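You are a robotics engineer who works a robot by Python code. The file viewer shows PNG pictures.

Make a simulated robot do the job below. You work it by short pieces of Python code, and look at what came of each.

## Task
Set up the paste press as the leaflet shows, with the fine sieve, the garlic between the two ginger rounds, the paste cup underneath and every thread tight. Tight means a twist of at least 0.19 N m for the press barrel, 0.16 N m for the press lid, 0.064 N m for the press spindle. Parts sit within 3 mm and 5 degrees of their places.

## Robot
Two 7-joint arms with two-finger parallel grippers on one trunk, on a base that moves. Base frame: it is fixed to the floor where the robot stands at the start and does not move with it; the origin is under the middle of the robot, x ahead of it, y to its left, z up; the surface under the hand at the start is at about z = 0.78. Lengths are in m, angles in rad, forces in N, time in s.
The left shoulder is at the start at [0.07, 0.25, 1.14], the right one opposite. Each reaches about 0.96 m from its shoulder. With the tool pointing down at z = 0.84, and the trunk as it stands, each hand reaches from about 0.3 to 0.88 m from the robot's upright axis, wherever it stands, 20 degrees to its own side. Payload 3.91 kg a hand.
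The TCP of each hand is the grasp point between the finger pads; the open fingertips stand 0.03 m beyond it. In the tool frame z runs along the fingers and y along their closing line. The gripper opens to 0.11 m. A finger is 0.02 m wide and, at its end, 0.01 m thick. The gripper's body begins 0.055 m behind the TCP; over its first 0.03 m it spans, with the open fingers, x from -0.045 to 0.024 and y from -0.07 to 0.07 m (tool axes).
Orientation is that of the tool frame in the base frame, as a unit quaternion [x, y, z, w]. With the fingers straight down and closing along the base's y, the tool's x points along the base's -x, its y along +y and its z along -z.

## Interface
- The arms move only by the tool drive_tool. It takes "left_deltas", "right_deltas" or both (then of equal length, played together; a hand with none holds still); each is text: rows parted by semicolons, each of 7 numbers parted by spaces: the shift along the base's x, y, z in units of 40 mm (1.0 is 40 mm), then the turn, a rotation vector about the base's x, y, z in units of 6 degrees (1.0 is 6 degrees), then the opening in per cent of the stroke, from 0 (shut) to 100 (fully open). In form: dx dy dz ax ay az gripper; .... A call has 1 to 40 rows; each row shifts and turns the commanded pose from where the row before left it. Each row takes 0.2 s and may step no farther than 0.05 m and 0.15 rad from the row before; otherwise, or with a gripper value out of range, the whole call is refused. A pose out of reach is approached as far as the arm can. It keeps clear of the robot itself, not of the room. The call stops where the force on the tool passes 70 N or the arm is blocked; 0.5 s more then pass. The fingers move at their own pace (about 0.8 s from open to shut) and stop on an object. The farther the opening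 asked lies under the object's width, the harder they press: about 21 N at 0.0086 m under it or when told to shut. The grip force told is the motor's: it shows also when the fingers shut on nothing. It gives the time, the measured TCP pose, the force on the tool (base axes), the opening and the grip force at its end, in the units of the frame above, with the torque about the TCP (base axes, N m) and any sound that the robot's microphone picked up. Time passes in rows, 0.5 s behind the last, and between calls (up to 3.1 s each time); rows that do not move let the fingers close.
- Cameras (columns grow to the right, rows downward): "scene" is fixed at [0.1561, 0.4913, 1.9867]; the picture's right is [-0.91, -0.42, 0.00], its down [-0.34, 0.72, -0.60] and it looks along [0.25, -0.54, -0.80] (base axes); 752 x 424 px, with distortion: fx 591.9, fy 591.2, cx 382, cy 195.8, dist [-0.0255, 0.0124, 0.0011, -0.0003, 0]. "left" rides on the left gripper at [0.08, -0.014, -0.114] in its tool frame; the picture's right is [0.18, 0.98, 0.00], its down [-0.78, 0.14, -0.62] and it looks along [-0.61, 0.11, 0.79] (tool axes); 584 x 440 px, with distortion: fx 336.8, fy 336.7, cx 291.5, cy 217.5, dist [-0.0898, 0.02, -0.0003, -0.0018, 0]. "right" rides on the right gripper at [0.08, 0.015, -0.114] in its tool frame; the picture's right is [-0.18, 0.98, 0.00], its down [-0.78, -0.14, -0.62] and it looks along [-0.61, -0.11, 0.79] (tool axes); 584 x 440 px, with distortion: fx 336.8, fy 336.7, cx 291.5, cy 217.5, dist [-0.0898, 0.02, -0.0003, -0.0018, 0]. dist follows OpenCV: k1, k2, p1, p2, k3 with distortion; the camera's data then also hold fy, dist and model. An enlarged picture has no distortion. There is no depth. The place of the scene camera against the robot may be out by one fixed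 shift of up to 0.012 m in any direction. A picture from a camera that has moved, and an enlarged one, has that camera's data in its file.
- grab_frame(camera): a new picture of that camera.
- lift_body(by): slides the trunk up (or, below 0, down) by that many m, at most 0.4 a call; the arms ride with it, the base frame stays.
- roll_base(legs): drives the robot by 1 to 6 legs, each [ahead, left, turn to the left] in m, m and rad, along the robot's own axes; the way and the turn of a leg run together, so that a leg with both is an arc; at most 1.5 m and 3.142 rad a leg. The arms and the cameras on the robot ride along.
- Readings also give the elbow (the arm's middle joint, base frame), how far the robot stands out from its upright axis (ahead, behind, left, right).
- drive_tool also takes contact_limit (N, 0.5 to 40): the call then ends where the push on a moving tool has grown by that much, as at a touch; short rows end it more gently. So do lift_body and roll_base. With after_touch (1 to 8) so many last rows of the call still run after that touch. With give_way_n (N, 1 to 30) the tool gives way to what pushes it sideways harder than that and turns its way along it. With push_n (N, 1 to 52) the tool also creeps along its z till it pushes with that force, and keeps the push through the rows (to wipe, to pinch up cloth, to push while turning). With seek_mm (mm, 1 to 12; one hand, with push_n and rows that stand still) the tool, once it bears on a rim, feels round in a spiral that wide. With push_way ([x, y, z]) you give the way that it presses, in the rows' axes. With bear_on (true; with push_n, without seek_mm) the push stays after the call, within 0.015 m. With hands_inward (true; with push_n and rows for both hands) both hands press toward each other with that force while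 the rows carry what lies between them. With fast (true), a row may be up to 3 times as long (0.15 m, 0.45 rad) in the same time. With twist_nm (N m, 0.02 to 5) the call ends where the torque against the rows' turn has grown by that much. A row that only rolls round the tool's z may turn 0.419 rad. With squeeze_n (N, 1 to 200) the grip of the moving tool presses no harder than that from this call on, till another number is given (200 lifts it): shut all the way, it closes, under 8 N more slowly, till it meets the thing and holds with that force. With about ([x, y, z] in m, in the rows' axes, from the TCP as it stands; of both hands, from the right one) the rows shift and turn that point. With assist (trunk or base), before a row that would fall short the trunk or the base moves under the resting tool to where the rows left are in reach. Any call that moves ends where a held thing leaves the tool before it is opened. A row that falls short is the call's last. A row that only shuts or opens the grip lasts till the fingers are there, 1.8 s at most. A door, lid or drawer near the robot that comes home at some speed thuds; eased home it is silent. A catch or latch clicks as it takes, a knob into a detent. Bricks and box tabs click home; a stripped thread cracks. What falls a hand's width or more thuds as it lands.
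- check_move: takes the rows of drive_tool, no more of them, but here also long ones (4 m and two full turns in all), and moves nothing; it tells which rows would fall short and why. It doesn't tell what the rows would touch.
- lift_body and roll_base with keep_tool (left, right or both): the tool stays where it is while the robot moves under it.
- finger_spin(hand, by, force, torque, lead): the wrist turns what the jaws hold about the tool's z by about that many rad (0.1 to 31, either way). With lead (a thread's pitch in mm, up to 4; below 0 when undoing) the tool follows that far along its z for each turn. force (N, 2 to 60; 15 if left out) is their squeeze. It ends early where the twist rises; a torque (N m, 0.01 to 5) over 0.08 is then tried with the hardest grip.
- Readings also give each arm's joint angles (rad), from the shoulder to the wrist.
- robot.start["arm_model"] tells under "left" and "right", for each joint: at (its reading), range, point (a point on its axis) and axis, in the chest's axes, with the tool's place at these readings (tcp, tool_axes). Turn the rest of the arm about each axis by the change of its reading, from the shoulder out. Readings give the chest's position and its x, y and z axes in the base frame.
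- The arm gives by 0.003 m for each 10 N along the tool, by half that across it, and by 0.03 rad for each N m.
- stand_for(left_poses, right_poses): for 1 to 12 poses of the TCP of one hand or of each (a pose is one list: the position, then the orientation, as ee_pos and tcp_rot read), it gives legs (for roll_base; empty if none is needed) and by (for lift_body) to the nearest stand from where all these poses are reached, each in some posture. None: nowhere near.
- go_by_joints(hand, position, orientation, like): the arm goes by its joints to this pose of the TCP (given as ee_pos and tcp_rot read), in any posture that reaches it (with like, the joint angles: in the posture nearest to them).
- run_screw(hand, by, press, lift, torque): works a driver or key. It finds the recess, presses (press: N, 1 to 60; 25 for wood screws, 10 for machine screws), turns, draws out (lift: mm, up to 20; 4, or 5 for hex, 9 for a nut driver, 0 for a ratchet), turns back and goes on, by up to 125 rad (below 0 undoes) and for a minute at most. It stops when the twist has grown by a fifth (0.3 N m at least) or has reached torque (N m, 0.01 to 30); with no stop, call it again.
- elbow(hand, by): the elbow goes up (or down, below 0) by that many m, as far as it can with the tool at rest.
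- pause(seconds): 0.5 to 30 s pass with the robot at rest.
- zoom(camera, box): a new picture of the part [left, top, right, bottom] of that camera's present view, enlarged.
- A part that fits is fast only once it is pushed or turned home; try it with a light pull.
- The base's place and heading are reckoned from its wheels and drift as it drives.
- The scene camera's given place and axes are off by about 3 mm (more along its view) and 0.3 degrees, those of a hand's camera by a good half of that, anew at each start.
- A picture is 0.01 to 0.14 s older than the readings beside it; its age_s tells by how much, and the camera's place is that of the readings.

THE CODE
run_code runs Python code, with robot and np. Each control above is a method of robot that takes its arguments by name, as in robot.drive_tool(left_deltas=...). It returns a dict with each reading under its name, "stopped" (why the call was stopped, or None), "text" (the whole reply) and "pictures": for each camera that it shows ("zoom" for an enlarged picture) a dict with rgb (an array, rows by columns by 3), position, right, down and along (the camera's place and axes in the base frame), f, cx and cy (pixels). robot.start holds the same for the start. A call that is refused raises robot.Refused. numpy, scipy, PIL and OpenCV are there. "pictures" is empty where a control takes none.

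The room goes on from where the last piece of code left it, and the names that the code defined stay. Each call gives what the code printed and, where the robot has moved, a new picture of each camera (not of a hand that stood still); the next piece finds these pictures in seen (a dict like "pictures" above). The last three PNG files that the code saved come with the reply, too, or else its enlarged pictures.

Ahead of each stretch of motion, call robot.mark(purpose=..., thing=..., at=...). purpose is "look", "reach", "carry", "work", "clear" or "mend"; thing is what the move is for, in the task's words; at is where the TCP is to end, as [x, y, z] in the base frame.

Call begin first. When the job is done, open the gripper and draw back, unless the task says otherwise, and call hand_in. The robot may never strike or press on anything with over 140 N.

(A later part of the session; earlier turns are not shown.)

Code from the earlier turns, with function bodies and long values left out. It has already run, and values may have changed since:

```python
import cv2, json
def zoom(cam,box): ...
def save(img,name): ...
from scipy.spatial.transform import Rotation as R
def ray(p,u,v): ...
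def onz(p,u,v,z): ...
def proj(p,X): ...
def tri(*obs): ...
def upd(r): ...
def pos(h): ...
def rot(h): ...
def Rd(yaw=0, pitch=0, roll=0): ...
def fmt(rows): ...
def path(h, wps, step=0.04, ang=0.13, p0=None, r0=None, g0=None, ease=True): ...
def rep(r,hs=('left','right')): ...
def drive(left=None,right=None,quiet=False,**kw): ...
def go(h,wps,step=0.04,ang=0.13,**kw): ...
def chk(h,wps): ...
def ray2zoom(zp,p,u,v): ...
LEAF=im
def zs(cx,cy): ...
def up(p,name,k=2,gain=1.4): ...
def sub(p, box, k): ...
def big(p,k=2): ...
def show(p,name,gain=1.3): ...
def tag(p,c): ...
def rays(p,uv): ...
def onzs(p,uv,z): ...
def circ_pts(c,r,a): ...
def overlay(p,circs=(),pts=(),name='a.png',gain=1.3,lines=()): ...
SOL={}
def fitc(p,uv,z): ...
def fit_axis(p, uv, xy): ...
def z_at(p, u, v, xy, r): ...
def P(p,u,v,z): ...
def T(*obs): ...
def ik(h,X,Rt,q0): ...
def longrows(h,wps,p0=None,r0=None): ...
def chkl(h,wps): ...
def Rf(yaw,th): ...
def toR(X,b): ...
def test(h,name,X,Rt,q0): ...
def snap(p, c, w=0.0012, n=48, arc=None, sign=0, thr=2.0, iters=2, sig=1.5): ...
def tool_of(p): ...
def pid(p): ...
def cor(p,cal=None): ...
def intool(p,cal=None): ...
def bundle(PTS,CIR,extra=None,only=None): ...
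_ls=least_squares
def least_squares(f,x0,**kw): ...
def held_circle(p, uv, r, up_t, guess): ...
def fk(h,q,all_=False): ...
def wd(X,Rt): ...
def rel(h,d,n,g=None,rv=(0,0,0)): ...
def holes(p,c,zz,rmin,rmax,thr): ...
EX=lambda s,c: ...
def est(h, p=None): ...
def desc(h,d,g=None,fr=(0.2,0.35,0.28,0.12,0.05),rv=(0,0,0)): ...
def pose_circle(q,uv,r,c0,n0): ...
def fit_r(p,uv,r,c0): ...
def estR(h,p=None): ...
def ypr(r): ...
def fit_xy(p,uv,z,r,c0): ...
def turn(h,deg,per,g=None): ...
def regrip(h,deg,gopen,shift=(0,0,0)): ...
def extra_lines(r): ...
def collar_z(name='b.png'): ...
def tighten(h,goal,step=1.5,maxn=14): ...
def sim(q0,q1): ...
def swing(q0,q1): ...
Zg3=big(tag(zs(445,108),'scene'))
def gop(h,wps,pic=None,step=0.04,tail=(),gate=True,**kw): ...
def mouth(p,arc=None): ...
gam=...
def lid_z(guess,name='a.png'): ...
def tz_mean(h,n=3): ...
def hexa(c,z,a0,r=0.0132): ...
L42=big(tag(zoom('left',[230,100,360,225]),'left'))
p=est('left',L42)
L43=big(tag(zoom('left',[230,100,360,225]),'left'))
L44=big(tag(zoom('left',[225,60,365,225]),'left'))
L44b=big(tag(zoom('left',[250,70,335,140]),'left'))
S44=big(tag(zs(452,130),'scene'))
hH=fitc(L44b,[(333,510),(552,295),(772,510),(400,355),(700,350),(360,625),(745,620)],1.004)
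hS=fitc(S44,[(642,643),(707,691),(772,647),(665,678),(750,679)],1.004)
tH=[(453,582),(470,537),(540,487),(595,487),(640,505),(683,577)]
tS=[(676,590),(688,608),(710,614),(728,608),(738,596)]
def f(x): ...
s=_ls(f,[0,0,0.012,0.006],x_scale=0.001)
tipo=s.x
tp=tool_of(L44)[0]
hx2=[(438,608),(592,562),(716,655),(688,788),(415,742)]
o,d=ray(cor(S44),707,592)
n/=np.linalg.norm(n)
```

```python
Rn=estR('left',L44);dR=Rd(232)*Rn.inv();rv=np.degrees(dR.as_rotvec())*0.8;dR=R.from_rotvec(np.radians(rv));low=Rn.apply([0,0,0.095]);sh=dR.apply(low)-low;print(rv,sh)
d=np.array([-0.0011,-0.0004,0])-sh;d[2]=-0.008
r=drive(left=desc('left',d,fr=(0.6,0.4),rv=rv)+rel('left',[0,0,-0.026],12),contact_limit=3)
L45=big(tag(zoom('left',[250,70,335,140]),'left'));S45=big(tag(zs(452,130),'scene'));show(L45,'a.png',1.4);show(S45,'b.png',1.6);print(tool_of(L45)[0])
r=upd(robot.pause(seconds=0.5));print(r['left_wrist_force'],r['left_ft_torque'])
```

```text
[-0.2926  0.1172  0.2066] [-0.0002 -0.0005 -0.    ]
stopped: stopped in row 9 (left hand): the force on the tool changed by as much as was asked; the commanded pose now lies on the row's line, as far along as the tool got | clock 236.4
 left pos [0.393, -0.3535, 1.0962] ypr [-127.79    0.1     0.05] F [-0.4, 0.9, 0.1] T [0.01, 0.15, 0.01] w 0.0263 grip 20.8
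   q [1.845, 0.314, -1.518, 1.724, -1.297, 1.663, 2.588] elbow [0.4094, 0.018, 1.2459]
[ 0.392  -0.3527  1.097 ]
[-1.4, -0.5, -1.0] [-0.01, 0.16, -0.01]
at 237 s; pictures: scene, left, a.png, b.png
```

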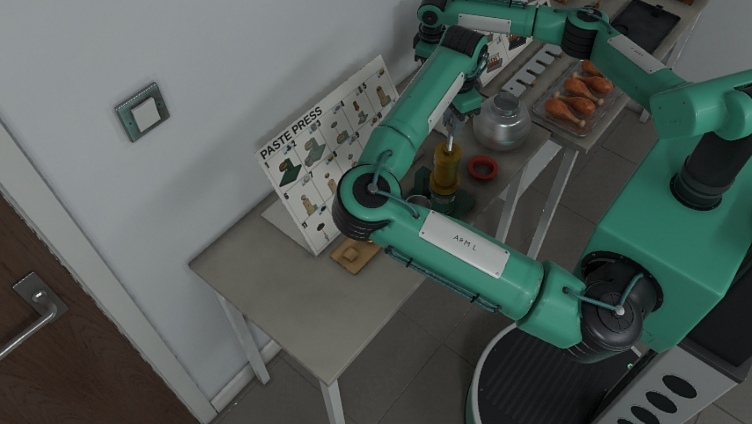

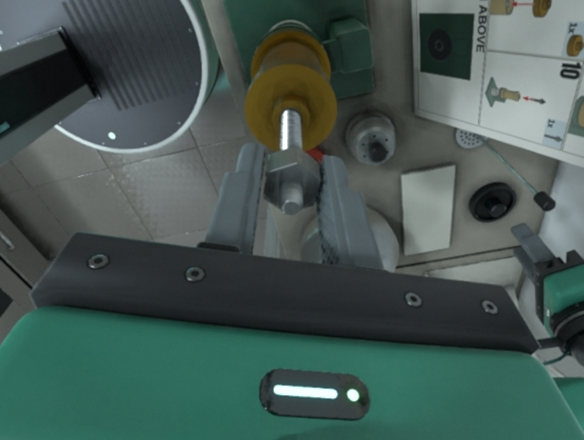

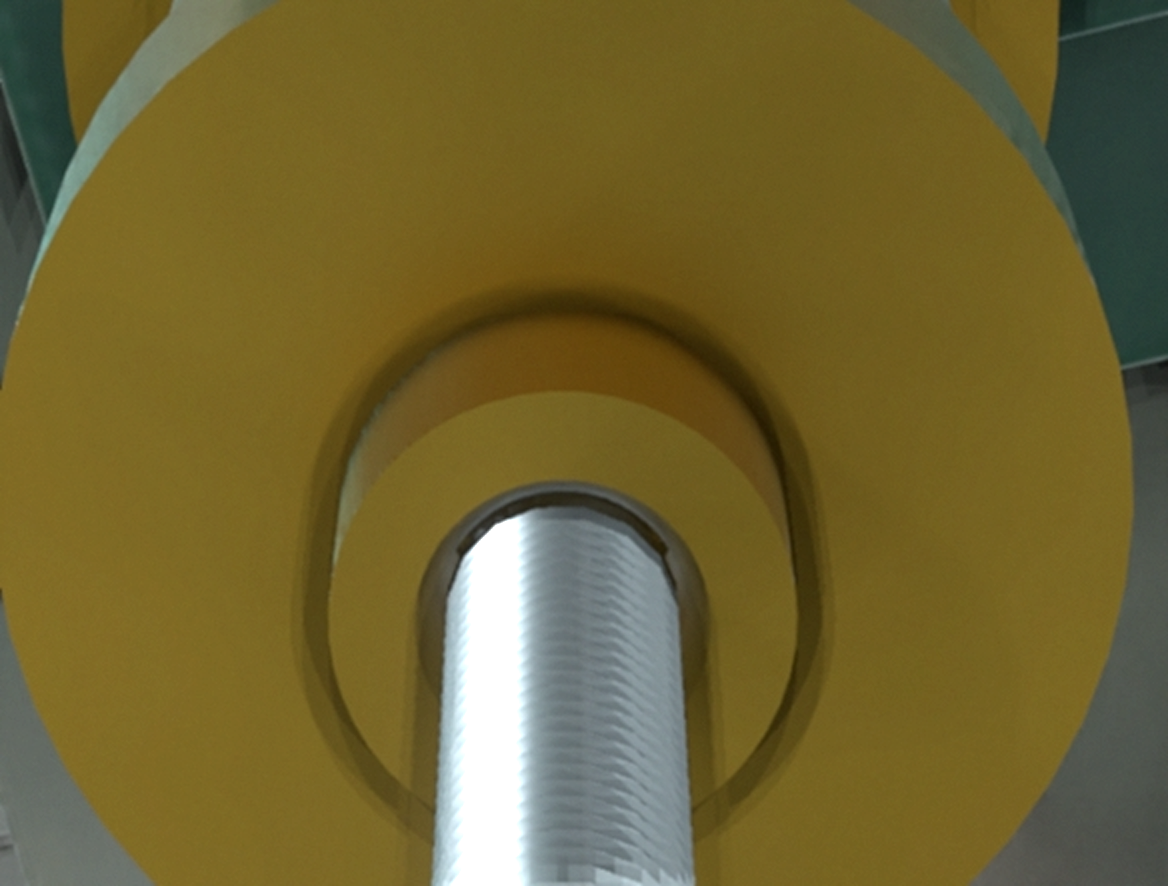

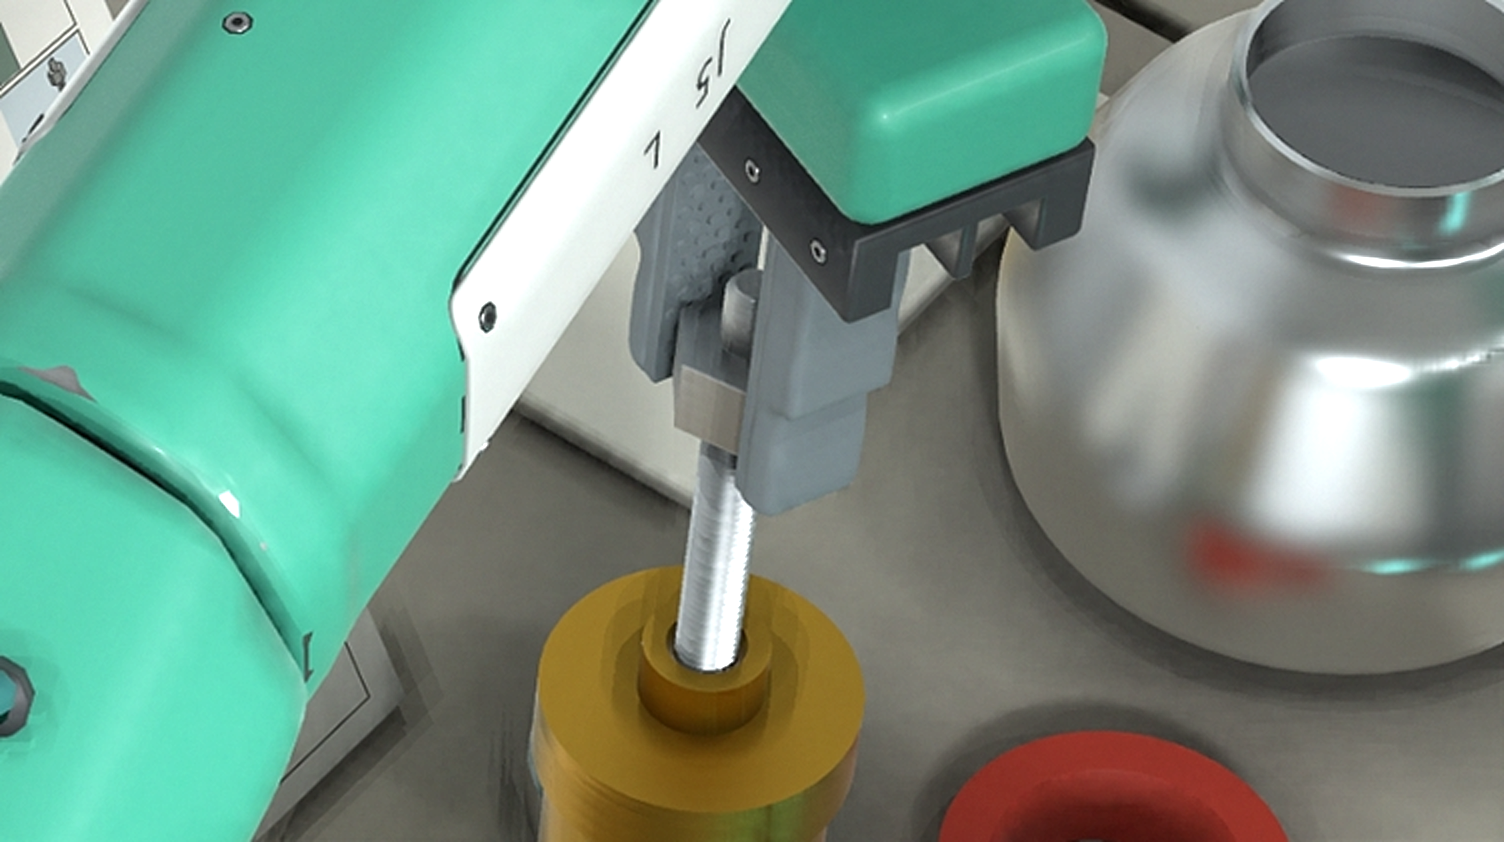

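```python
robot.mark(purpose='work',thing='press spindle',at=[0.393,-0.3525,1.085])
def sp_state(name='a.png'):
    S=big(tag(zs(452,130),'scene'));show(S,name,1.6);L=big(tag(zoom('left',[225,60,365,225]),'left'));print('tool',tool_of(L)[0]);return S,L
r=drive(left=turn('left',300,10),push_n=3,twist_nm=0.06,squeeze_n=12);extra_lines(r)
S46,L46=sp_state();show(L46,'b.png',1.4)
```

```text
stopped: None | clock 243.3
 left pos [0.3931, -0.3543, 1.0946] ypr [-67.83  -0.13   0.22] F [1.2, 3.0, 0.7] T [-0.06, -0.02, 0.02] w 0.0264 grip 12.7
   q [1.614, 0.272, -1.244, 1.726, -1.482, 1.897, -2.606] elbow [0.4216, -0.0024, 1.1665]
["left joints allow a turn about the tool's z of: [0.349, -6.283]"]
tool [ 0.3928 -0.3544  1.0933]
at 243 s; pictures: scene, left, a.png, b.png
```

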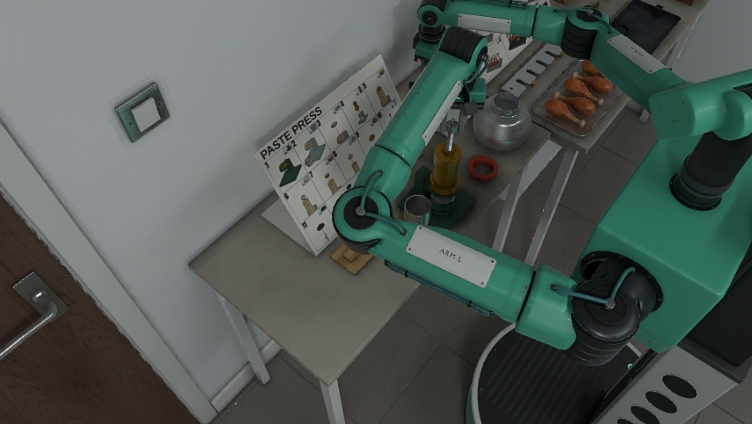

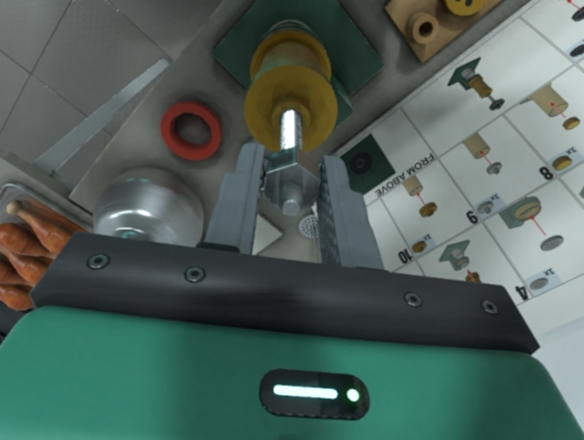

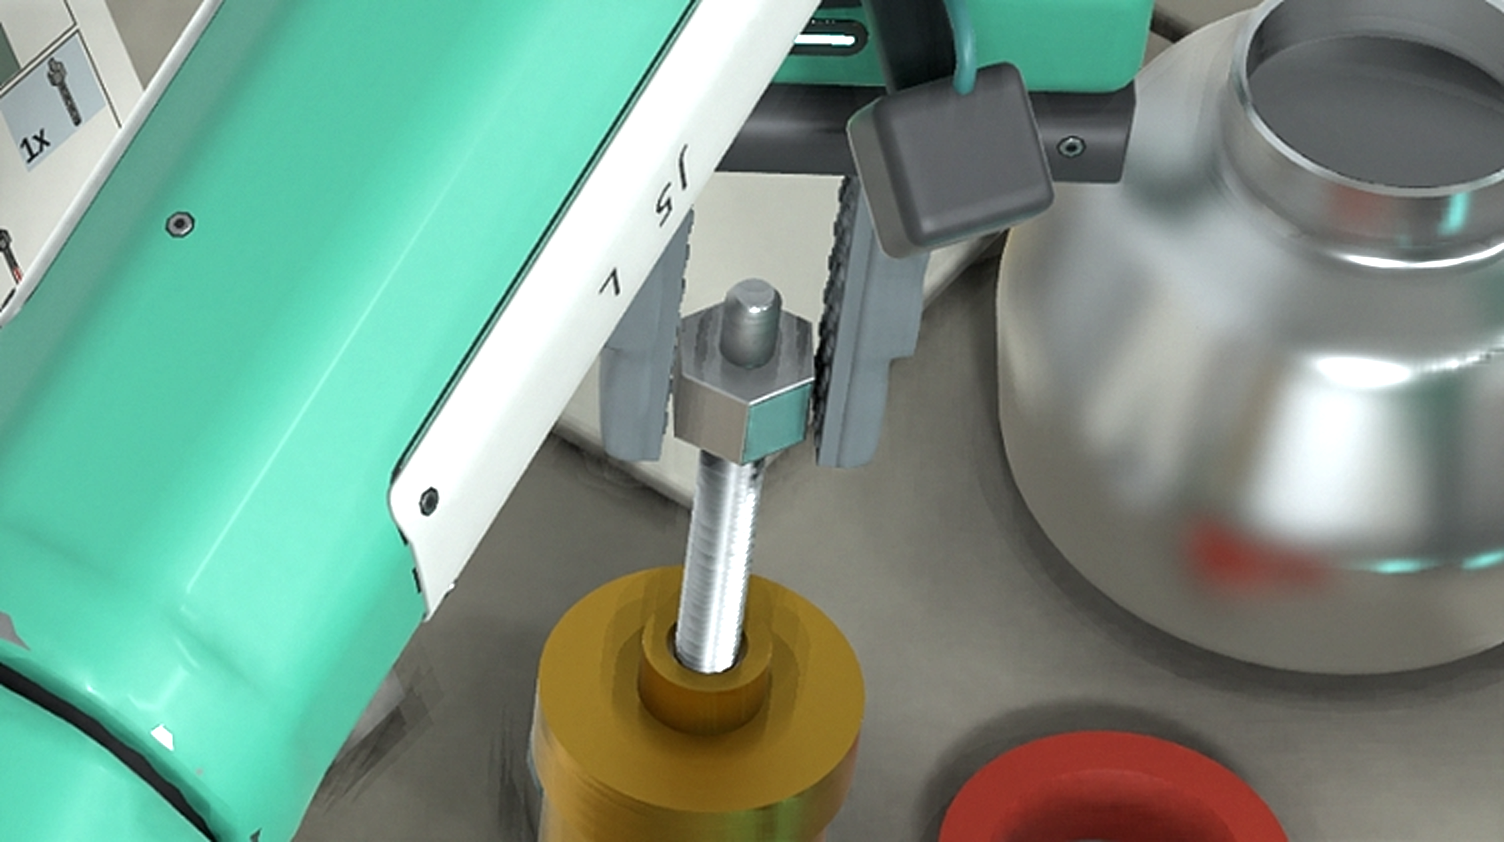

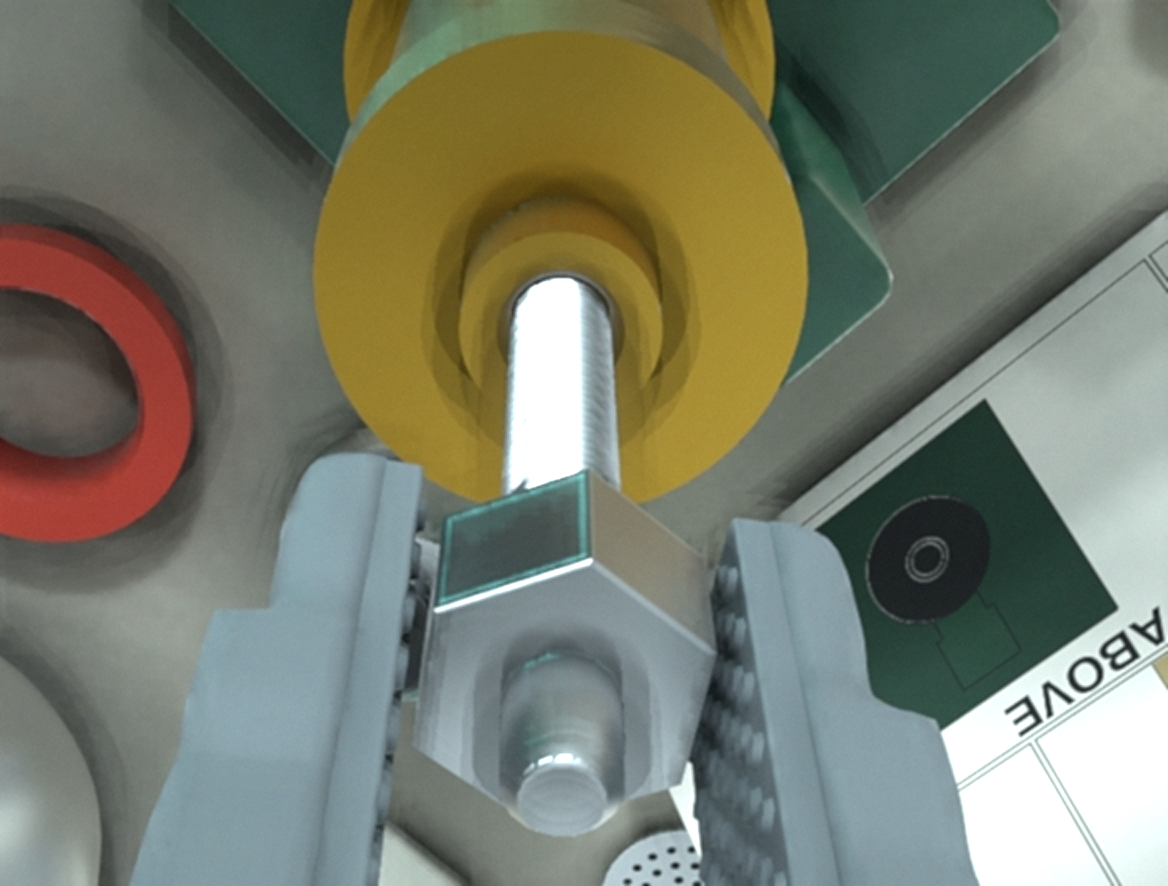

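```python
print(z_at(S46,754,292,hS,0.0))
for k in range(3):
    r=regrip('left',300,33,(0,0.0003,0) if k==0 else (0,0,0))
    if not 0.022<r['left_gripper_width']<0.029: break
    r=drive(left=turn('left',300,10),push_n=3,twist_nm=0.06);extra_lines(r)
    if r['stopped'] or 'heard' in r: break
S47,L47=sp_state()
```

```text
1.0962056550235029
stopped: None | clock 248.1
 left pos [0.3938, -0.3529, 1.0923] ypr [-127.95   -0.05    0.1 ] F [-1.2, 0.7, 0.0] T [-0.05, -0.01, -0.01] w 0.0265 grip 12.5
   q [2.168, 0.269, -1.918, 1.728, -1.021, 1.342, 2.447] elbow [0.3601, 0.0137, 1.359]
stopped: None | clock 254.6
 left pos [0.3927, -0.3535, 1.0907] ypr [-68.08   0.06   0.09] F [0.7, 0.6, 1.9] T [-0.01, -0.04, -0.05] w 0.0264 grip 12.5
   q [1.707, 0.3, -1.368, 1.73, -1.407, 1.785, -2.623] elbow [0.4136, 0.0079, 1.2002]
["left joints allow a turn about the tool's z of: [0.349, -6.283]"]
stopped: None | clock 259.5
 left pos [0.3923, -0.3532, 1.0899] ypr [-127.54   -0.1     0.21] F [-2.3, 0.5, 1.0] T [-0.02, 0.01, 0.02] w 0.0265 grip 12.6
   q [2.185, 0.26, -1.944, 1.728, -1.004, 1.319, 2.445] elbow [0.3537, 0.0113, 1.3623]
stopped: None | clock 266.0
 left pos [0.3922, -0.3537, 1.086] ypr [-68.08  -0.13   0.22] F [3.3, -0.2, 2.0] T [-0.04, 0.02, 0.04] w 0.0266 grip 12.5
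   q [1.712, 0.304, -1.379, 1.735, -1.407, 1.775, -2.62] elbow [0.419, 0.0115, 1.2007]
["left joints allow a turn about the tool's z of: [0.349, -6.283]"]
stopped: None | clock 270.8
 left pos [0.393, -0.354, 1.0875] ypr [-127.54   -0.21   -0.1 ] F [-1.7, 2.0, 0.3] T [0.01, 0.02, -0.04] w 0.0264 grip 12.1
   q [2.068, 0.295, -1.813, 1.733, -1.114, 1.415, 2.506] elbow [0.3794, 0.0181, 1.3279]
stopped: None | clock 277.2
 left pos [0.394, -0.3535, 1.0836] ypr [-67.98  -0.03   0.16] F [2.7, 0.2, 2.3] T [-0.02, -0.05, 0.03] w 0.0263 grip 12.5
   q [1.677, 0.298, -1.351, 1.738, -1.433, 1.799, -2.615] elbow [0.4202, 0.0077, 1.1927]
["left joints allow a turn about the tool's z of: [0.349, -6.283]"]
tool [ 0.3937 -0.3526  1.0839]
at 277 s; pictures: scene, left, a.png
```

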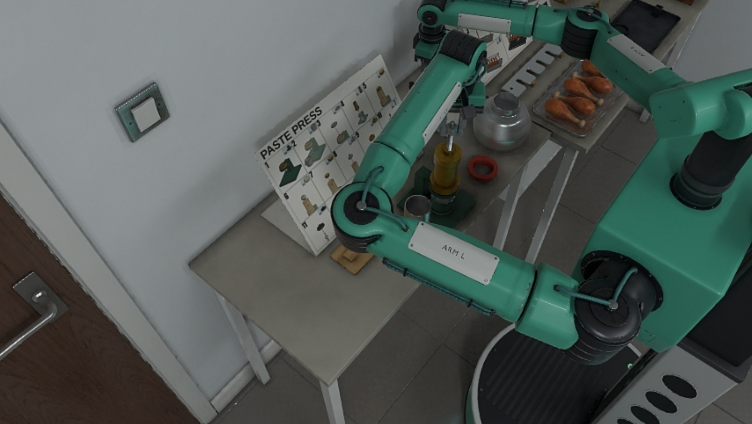

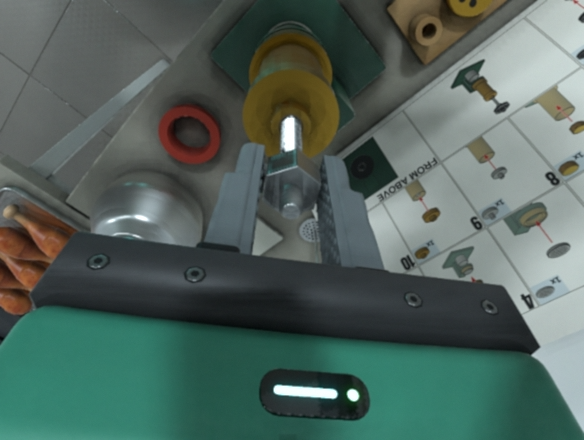

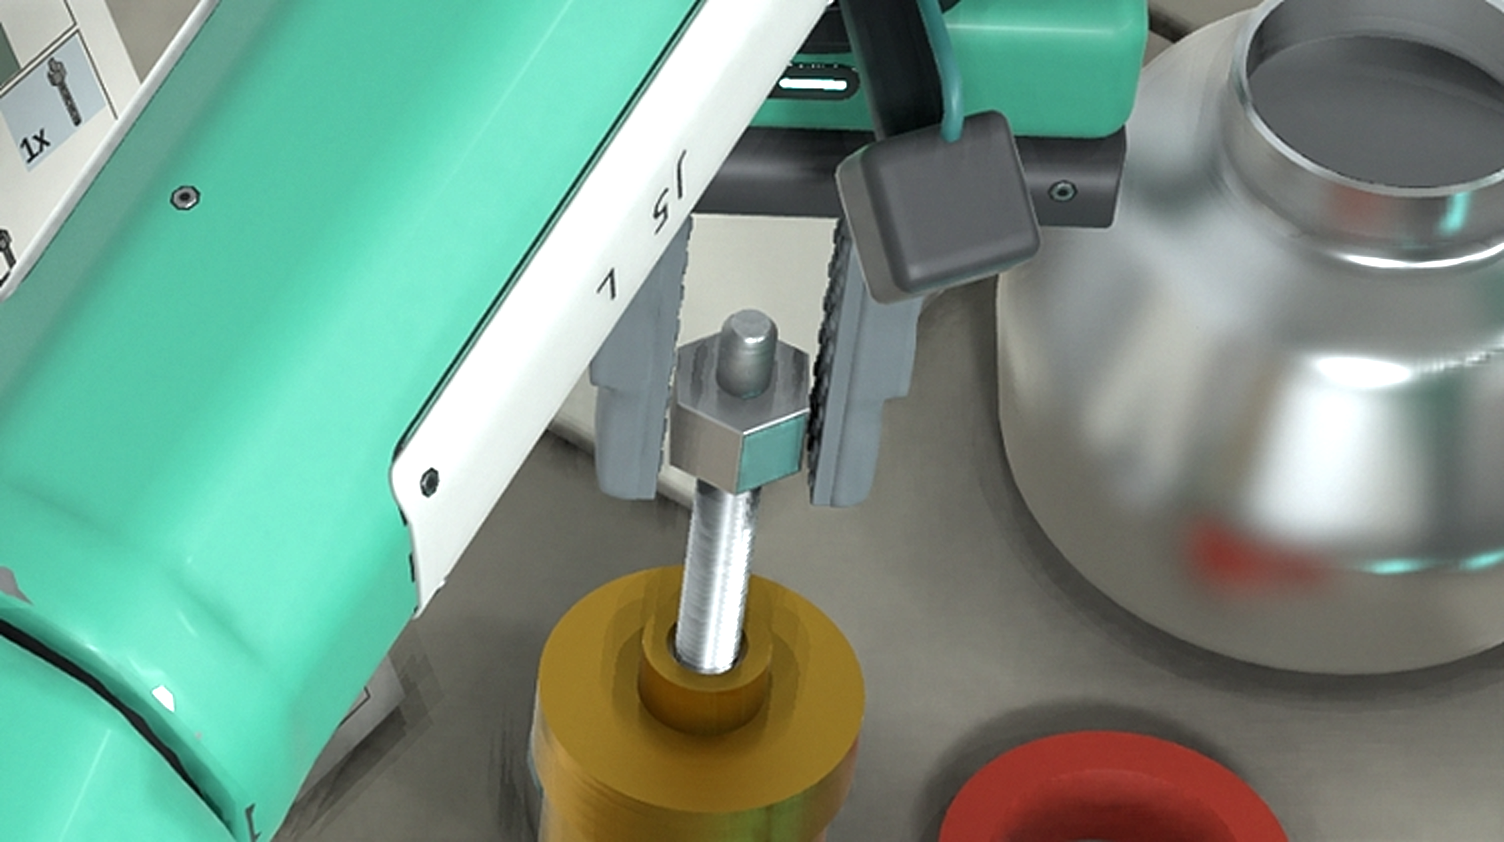

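```python
print(z_at(S47,749,323,hS,0.0))
for k in range(3):
    r=regrip('left',300,33,(0,0,0.001))
    if not 0.022<r['left_gripper_width']<0.029: break
    r=drive(left=turn('left',300,10 if k<2 else 8.34),push_n=3,twist_nm=0.06);extra_lines(r)
    if r['stopped'] or 'heard' in r: break
S48,L48=sp_state()
```

```text
1.08842971438303
stopped: None | clock 282.0
 left pos [0.3938, -0.3535, 1.0832] ypr [-127.54    0.05   -0.1 ] F [-1.6, 1.1, 0.3] T [-0.02, 0.01, -0.02] w 0.0267 grip 12.2
   q [2.11, 0.281, -1.871, 1.737, -1.079, 1.37, 2.487] elbow [0.3701, 0.014, 1.3415]
stopped: stopped in row 24 (left hand): the torque grew by the amount asked; the commanded pose is now the measured one | clock 287.3
 left pos [0.3943, -0.3523, 1.0814] ypr [ 7.57 -0.01  0.11] F [-1.1, 1.3, 0.7] T [-0.05, 0.01, -0.09] w 0.0263 grip 12.1
   q [1.756, 0.314, -1.452, 1.737, -1.37, 1.712, -1.318] elbow [0.4133, 0.0144, 1.2189]
["left joints allow a turn about the tool's z of: [1.571, -5.061]", 'stopped in row 24 (left hand): the torque grew by the amount asked; the commanded pose is now the measured one']
tool [ 0.3945 -0.3523  1.0823]
at 287 s; pictures: scene, left, a.png
```

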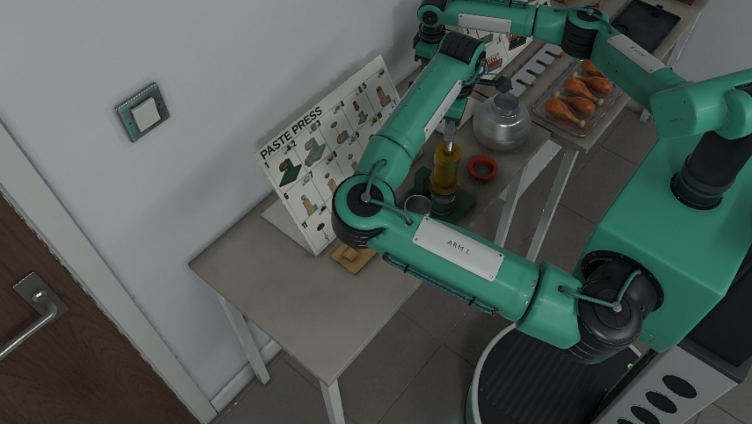

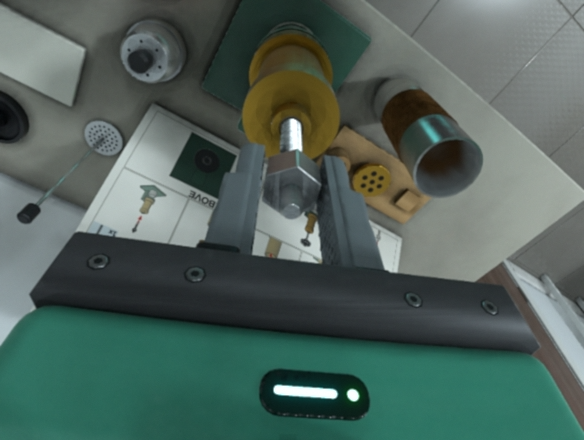

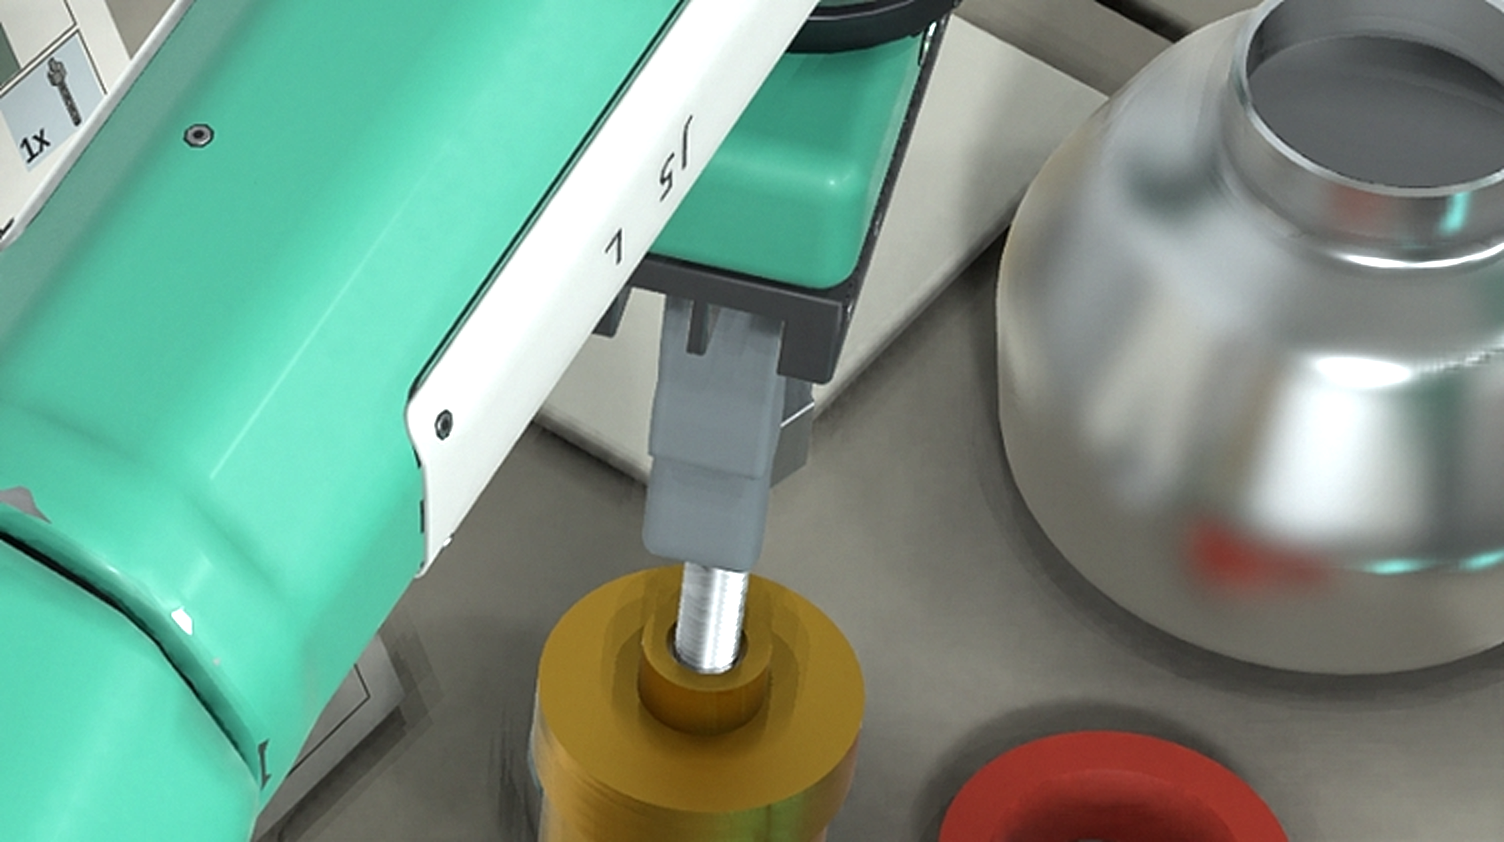

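```python
r=drive(left=rel('left',[0,0,0],4,rv=(0,0,-6))+[[0]*6+[0]]*2);extra_lines(r)
m,v=tz_mean('left',4);v.append(r['left_ft_torque'][2]);print(np.mean(v),v)
```

```text
stopped: None | clock 288.5
 left pos [0.3941, -0.3523, 1.0813] ypr [ 1.83 -0.    0.11] F [0.9, 1.0, 0.4] T [0.02, 0.01, 0.08] w 0.0263 grip 12.2
   q [1.751, 0.312, -1.445, 1.738, -1.375, 1.717, -1.41] elbow [0.4145, 0.0153, 1.2179]
["left joints allow a turn about the tool's z of: [1.571, -5.061]"]
0.098 [0.11, 0.13, 0.09, 0.08, 0.08]
at 291 s; pictures: scene, left
```

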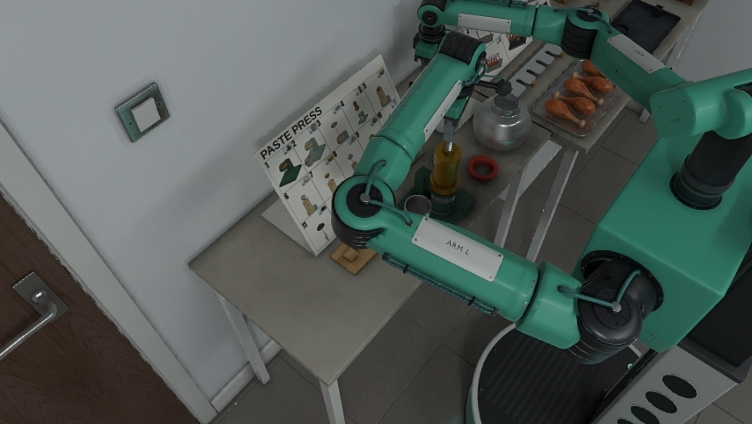

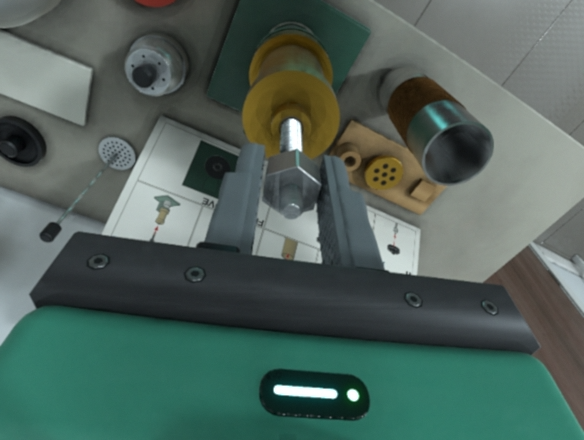

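```python
R49=big(tag(zoom('right',[215,40,375,170]),'right'));overlay(gam(R49,0.6),pts=[SOL['wheel']],name='a.png',gain=1.0)
r_=robot.grab_frame(camera='right');print(tool_of(R49)[0],pos('right'),ypr(estR('right',R49)))
save(cv2.resize(LEAF[1020:1460,50:1000],None,fx=1.5,fy=1.5,interpolation=cv2.INTER_CUBIC),'b.png')
```

```text
[ 0.5765 -0.7009  0.898 ] [ 0.5767 -0.7011  0.8983] [ 0.02 -0.13  0.28]
at 291 s; pictures: a.png, b.png
```

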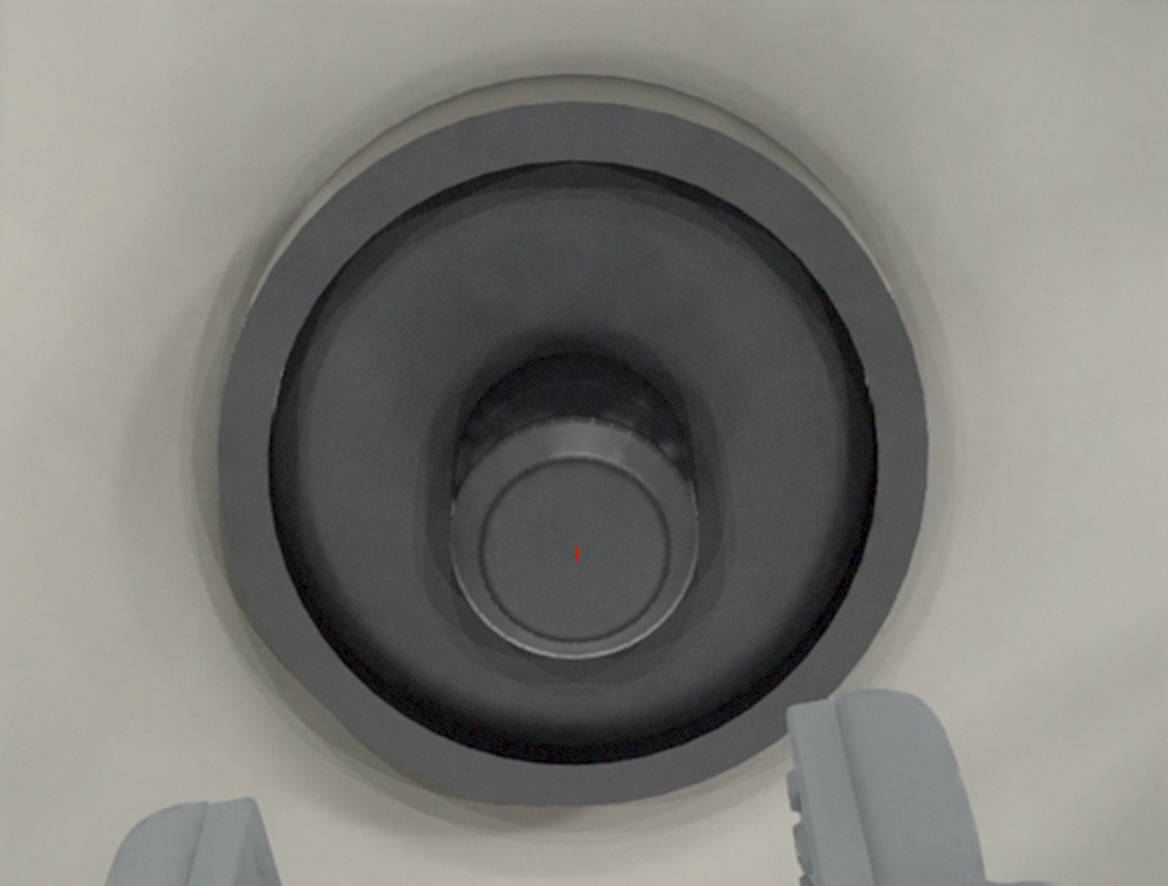

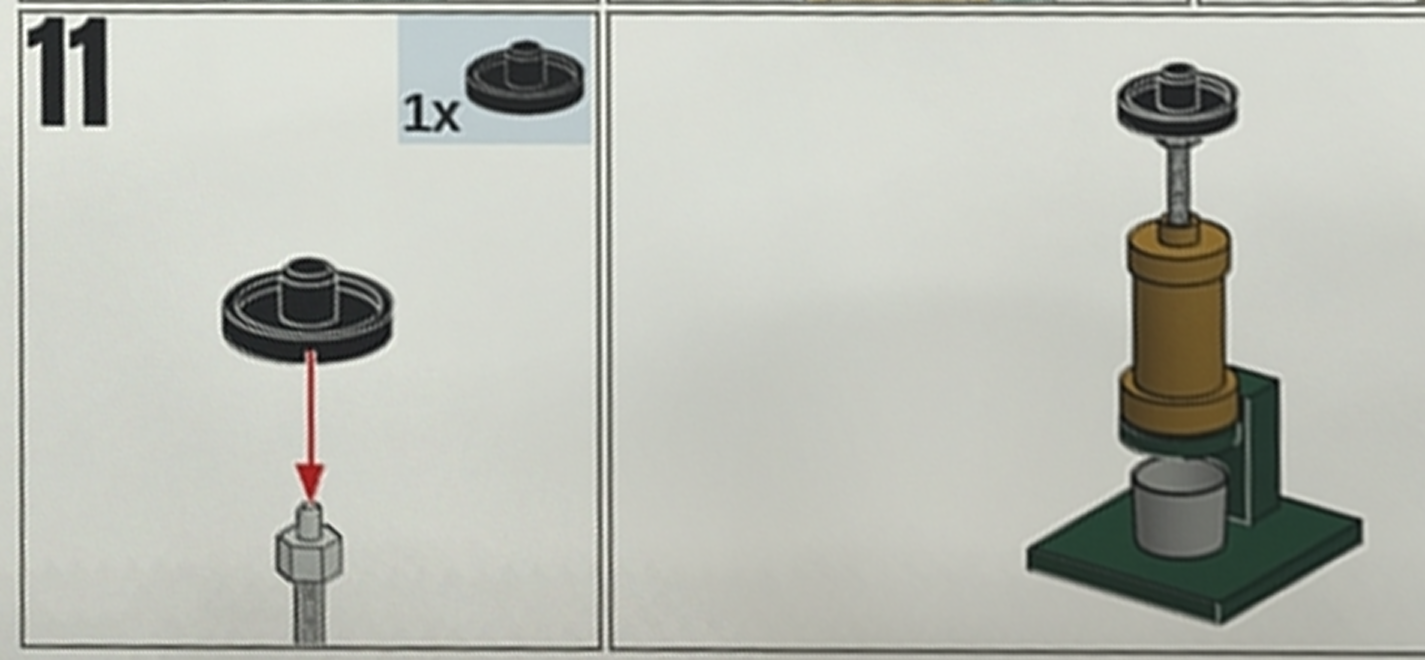

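```python
ro=[(218,465),(573,101),(928,460),(573,805)];ri=[(268,465),(573,160),(878,460),(573,765)]
so=[(369,285),(515,176),(666,283),(520,383)]
s=_ls(lambda x:np.r_[np.linalg.norm(onzs(cor(R49),ro,x[2])[:,:2]-x[:2],axis=1)-x[3],np.linalg.norm(onzs(cor(Zg3),so,x[2])[:,:2]-x[:2],axis=1)-x[3]],[0.577,-0.698,0.79,0.034],x_scale=0.001);wr=s.x;print(wr,s.fun.round(4))
print(fitc(R49,ro,wr[2]),fitc(R49,ri,wr[2]),'bottom',z_at(R49,573,73,fitc(R49,ro,wr[2]),wr[3]))
print('hub',fitc(R49,[(451,535),(574,417),(698,535),(574,659)],0.8045),fitc(R49,[(482,548),(574,458),(668,548),(574,640)],0.807),T((R49,575,549),(Zg3,521,227)))
```

```text
[ 0.5771 -0.6977  0.7907  0.0359] [-0.0002 -0.0002 -0.0001 -0.0001  0.0001  0.0001  0.0003  0.0001]
[ 0.5771 -0.6977  0.7907  0.0357] [ 0.5772 -0.6977  0.7907  0.0308] bottom 0.7795598768416252
hub [ 0.5774 -0.6977  0.8045  0.0119] [ 0.5773 -0.6977  0.807   0.0089] (array([ 0.5769, -0.6976,  0.8076]), [0.0001, 0.0001])
at 291 s; pictures: none, as the robot has not moved
```

```python
robot.mark(purpose='clear',thing='press spindle',at=[0.393,-0.3525,1.14])
r=drive(left=[[0]*6+[36]]+desc('left',[0,0,0.06],40,fr=(0.25,0.4,0.35)),quiet=True);extra_lines(r)
L50=big(tag(zoom('left',[225,60,365,200]),'left'));show(L50,'a.png',1.4)
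rl=path('left',[([0.41,-0.22,1.15],Rd(5),70),([0.44,0.05,1.10],Rd(10),100),([0.43,0.14,1.06],Rd(10),100)])
t=robot.check_move(left_deltas=fmt(rl))['text'];print(t,len(rl));assert 'every row' in t
tp=tool_of(R49)[0];d=np.array([0.5772,-0.6977,0.8208])-tp;rv=np.degrees((Rd(0)*estR('right',R49).inv()).as_rotvec());print(d,rv)
rr=desc('right',d,30,fr=(0.08,0.16,0.2,0.2,0.16,0.11,0.06,0.03),rv=rv)
robot.mark(purpose='reach',thing='handwheel',at=[0.5772,-0.6977,0.8208])
r=drive(left=rl,right=rr)
r=drive(right=[[0]*6+[0]],squeeze_n=200)
R51=big(tag(zoom('right',[195,70,395,235]),'right'));show(gam(R51,0.6),'b.png',1.0);S51=big(tag(zs(452,130),'scene'));show(S51,'c.png',1.6)
```

```text
["left joints allow a turn about the tool's z of: [1.571, -5.061]"]
every row is in reach 14
[ 0.0007  0.0032 -0.0772] [-0.279   0.1253 -0.0197]
stopped: None | clock 296.7
 left pos [0.4318, 0.1404, 1.0598] ypr [ 9.87  0.03 -0.34] F [-0.1, 0.3, 0.4] T [-0.03, 0.02, -0.02] w 0.1101 grip 0.1
   q [1.696, 1.504, -1.405, 2.03, -1.428, 1.82, -2.175] elbow [0.162, 0.3822, 1.152]
 right pos [0.5779, -0.6958, 0.8227] ypr [-0.11 -0.11 -0.23] F [0.3, -0.5, 0.5] T [0.01, -0.05, -0.04] w 0.0335 grip 0.0
   q [1.37, 0.457, -1.525, 0.82, 1.464, -1.412, 0.122] elbow [0.2083, -0.7207, 1.0726]
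stopped: None | clock 297.4
 right pos [0.5774, -0.6953, 0.8228] ypr [-0.11 -0.   -0.23] F [0.6, 0.2, -0.4] T [0.01, -0.01, -0.01] w 0.023 grip 21.0
   q [1.37, 0.457, -1.525, 0.824, 1.463, -1.414, 0.126] elbow [0.2103, -0.7223, 1.0734]
at 297 s; pictures: scene, right, left, a.png, b.png, c.png
```

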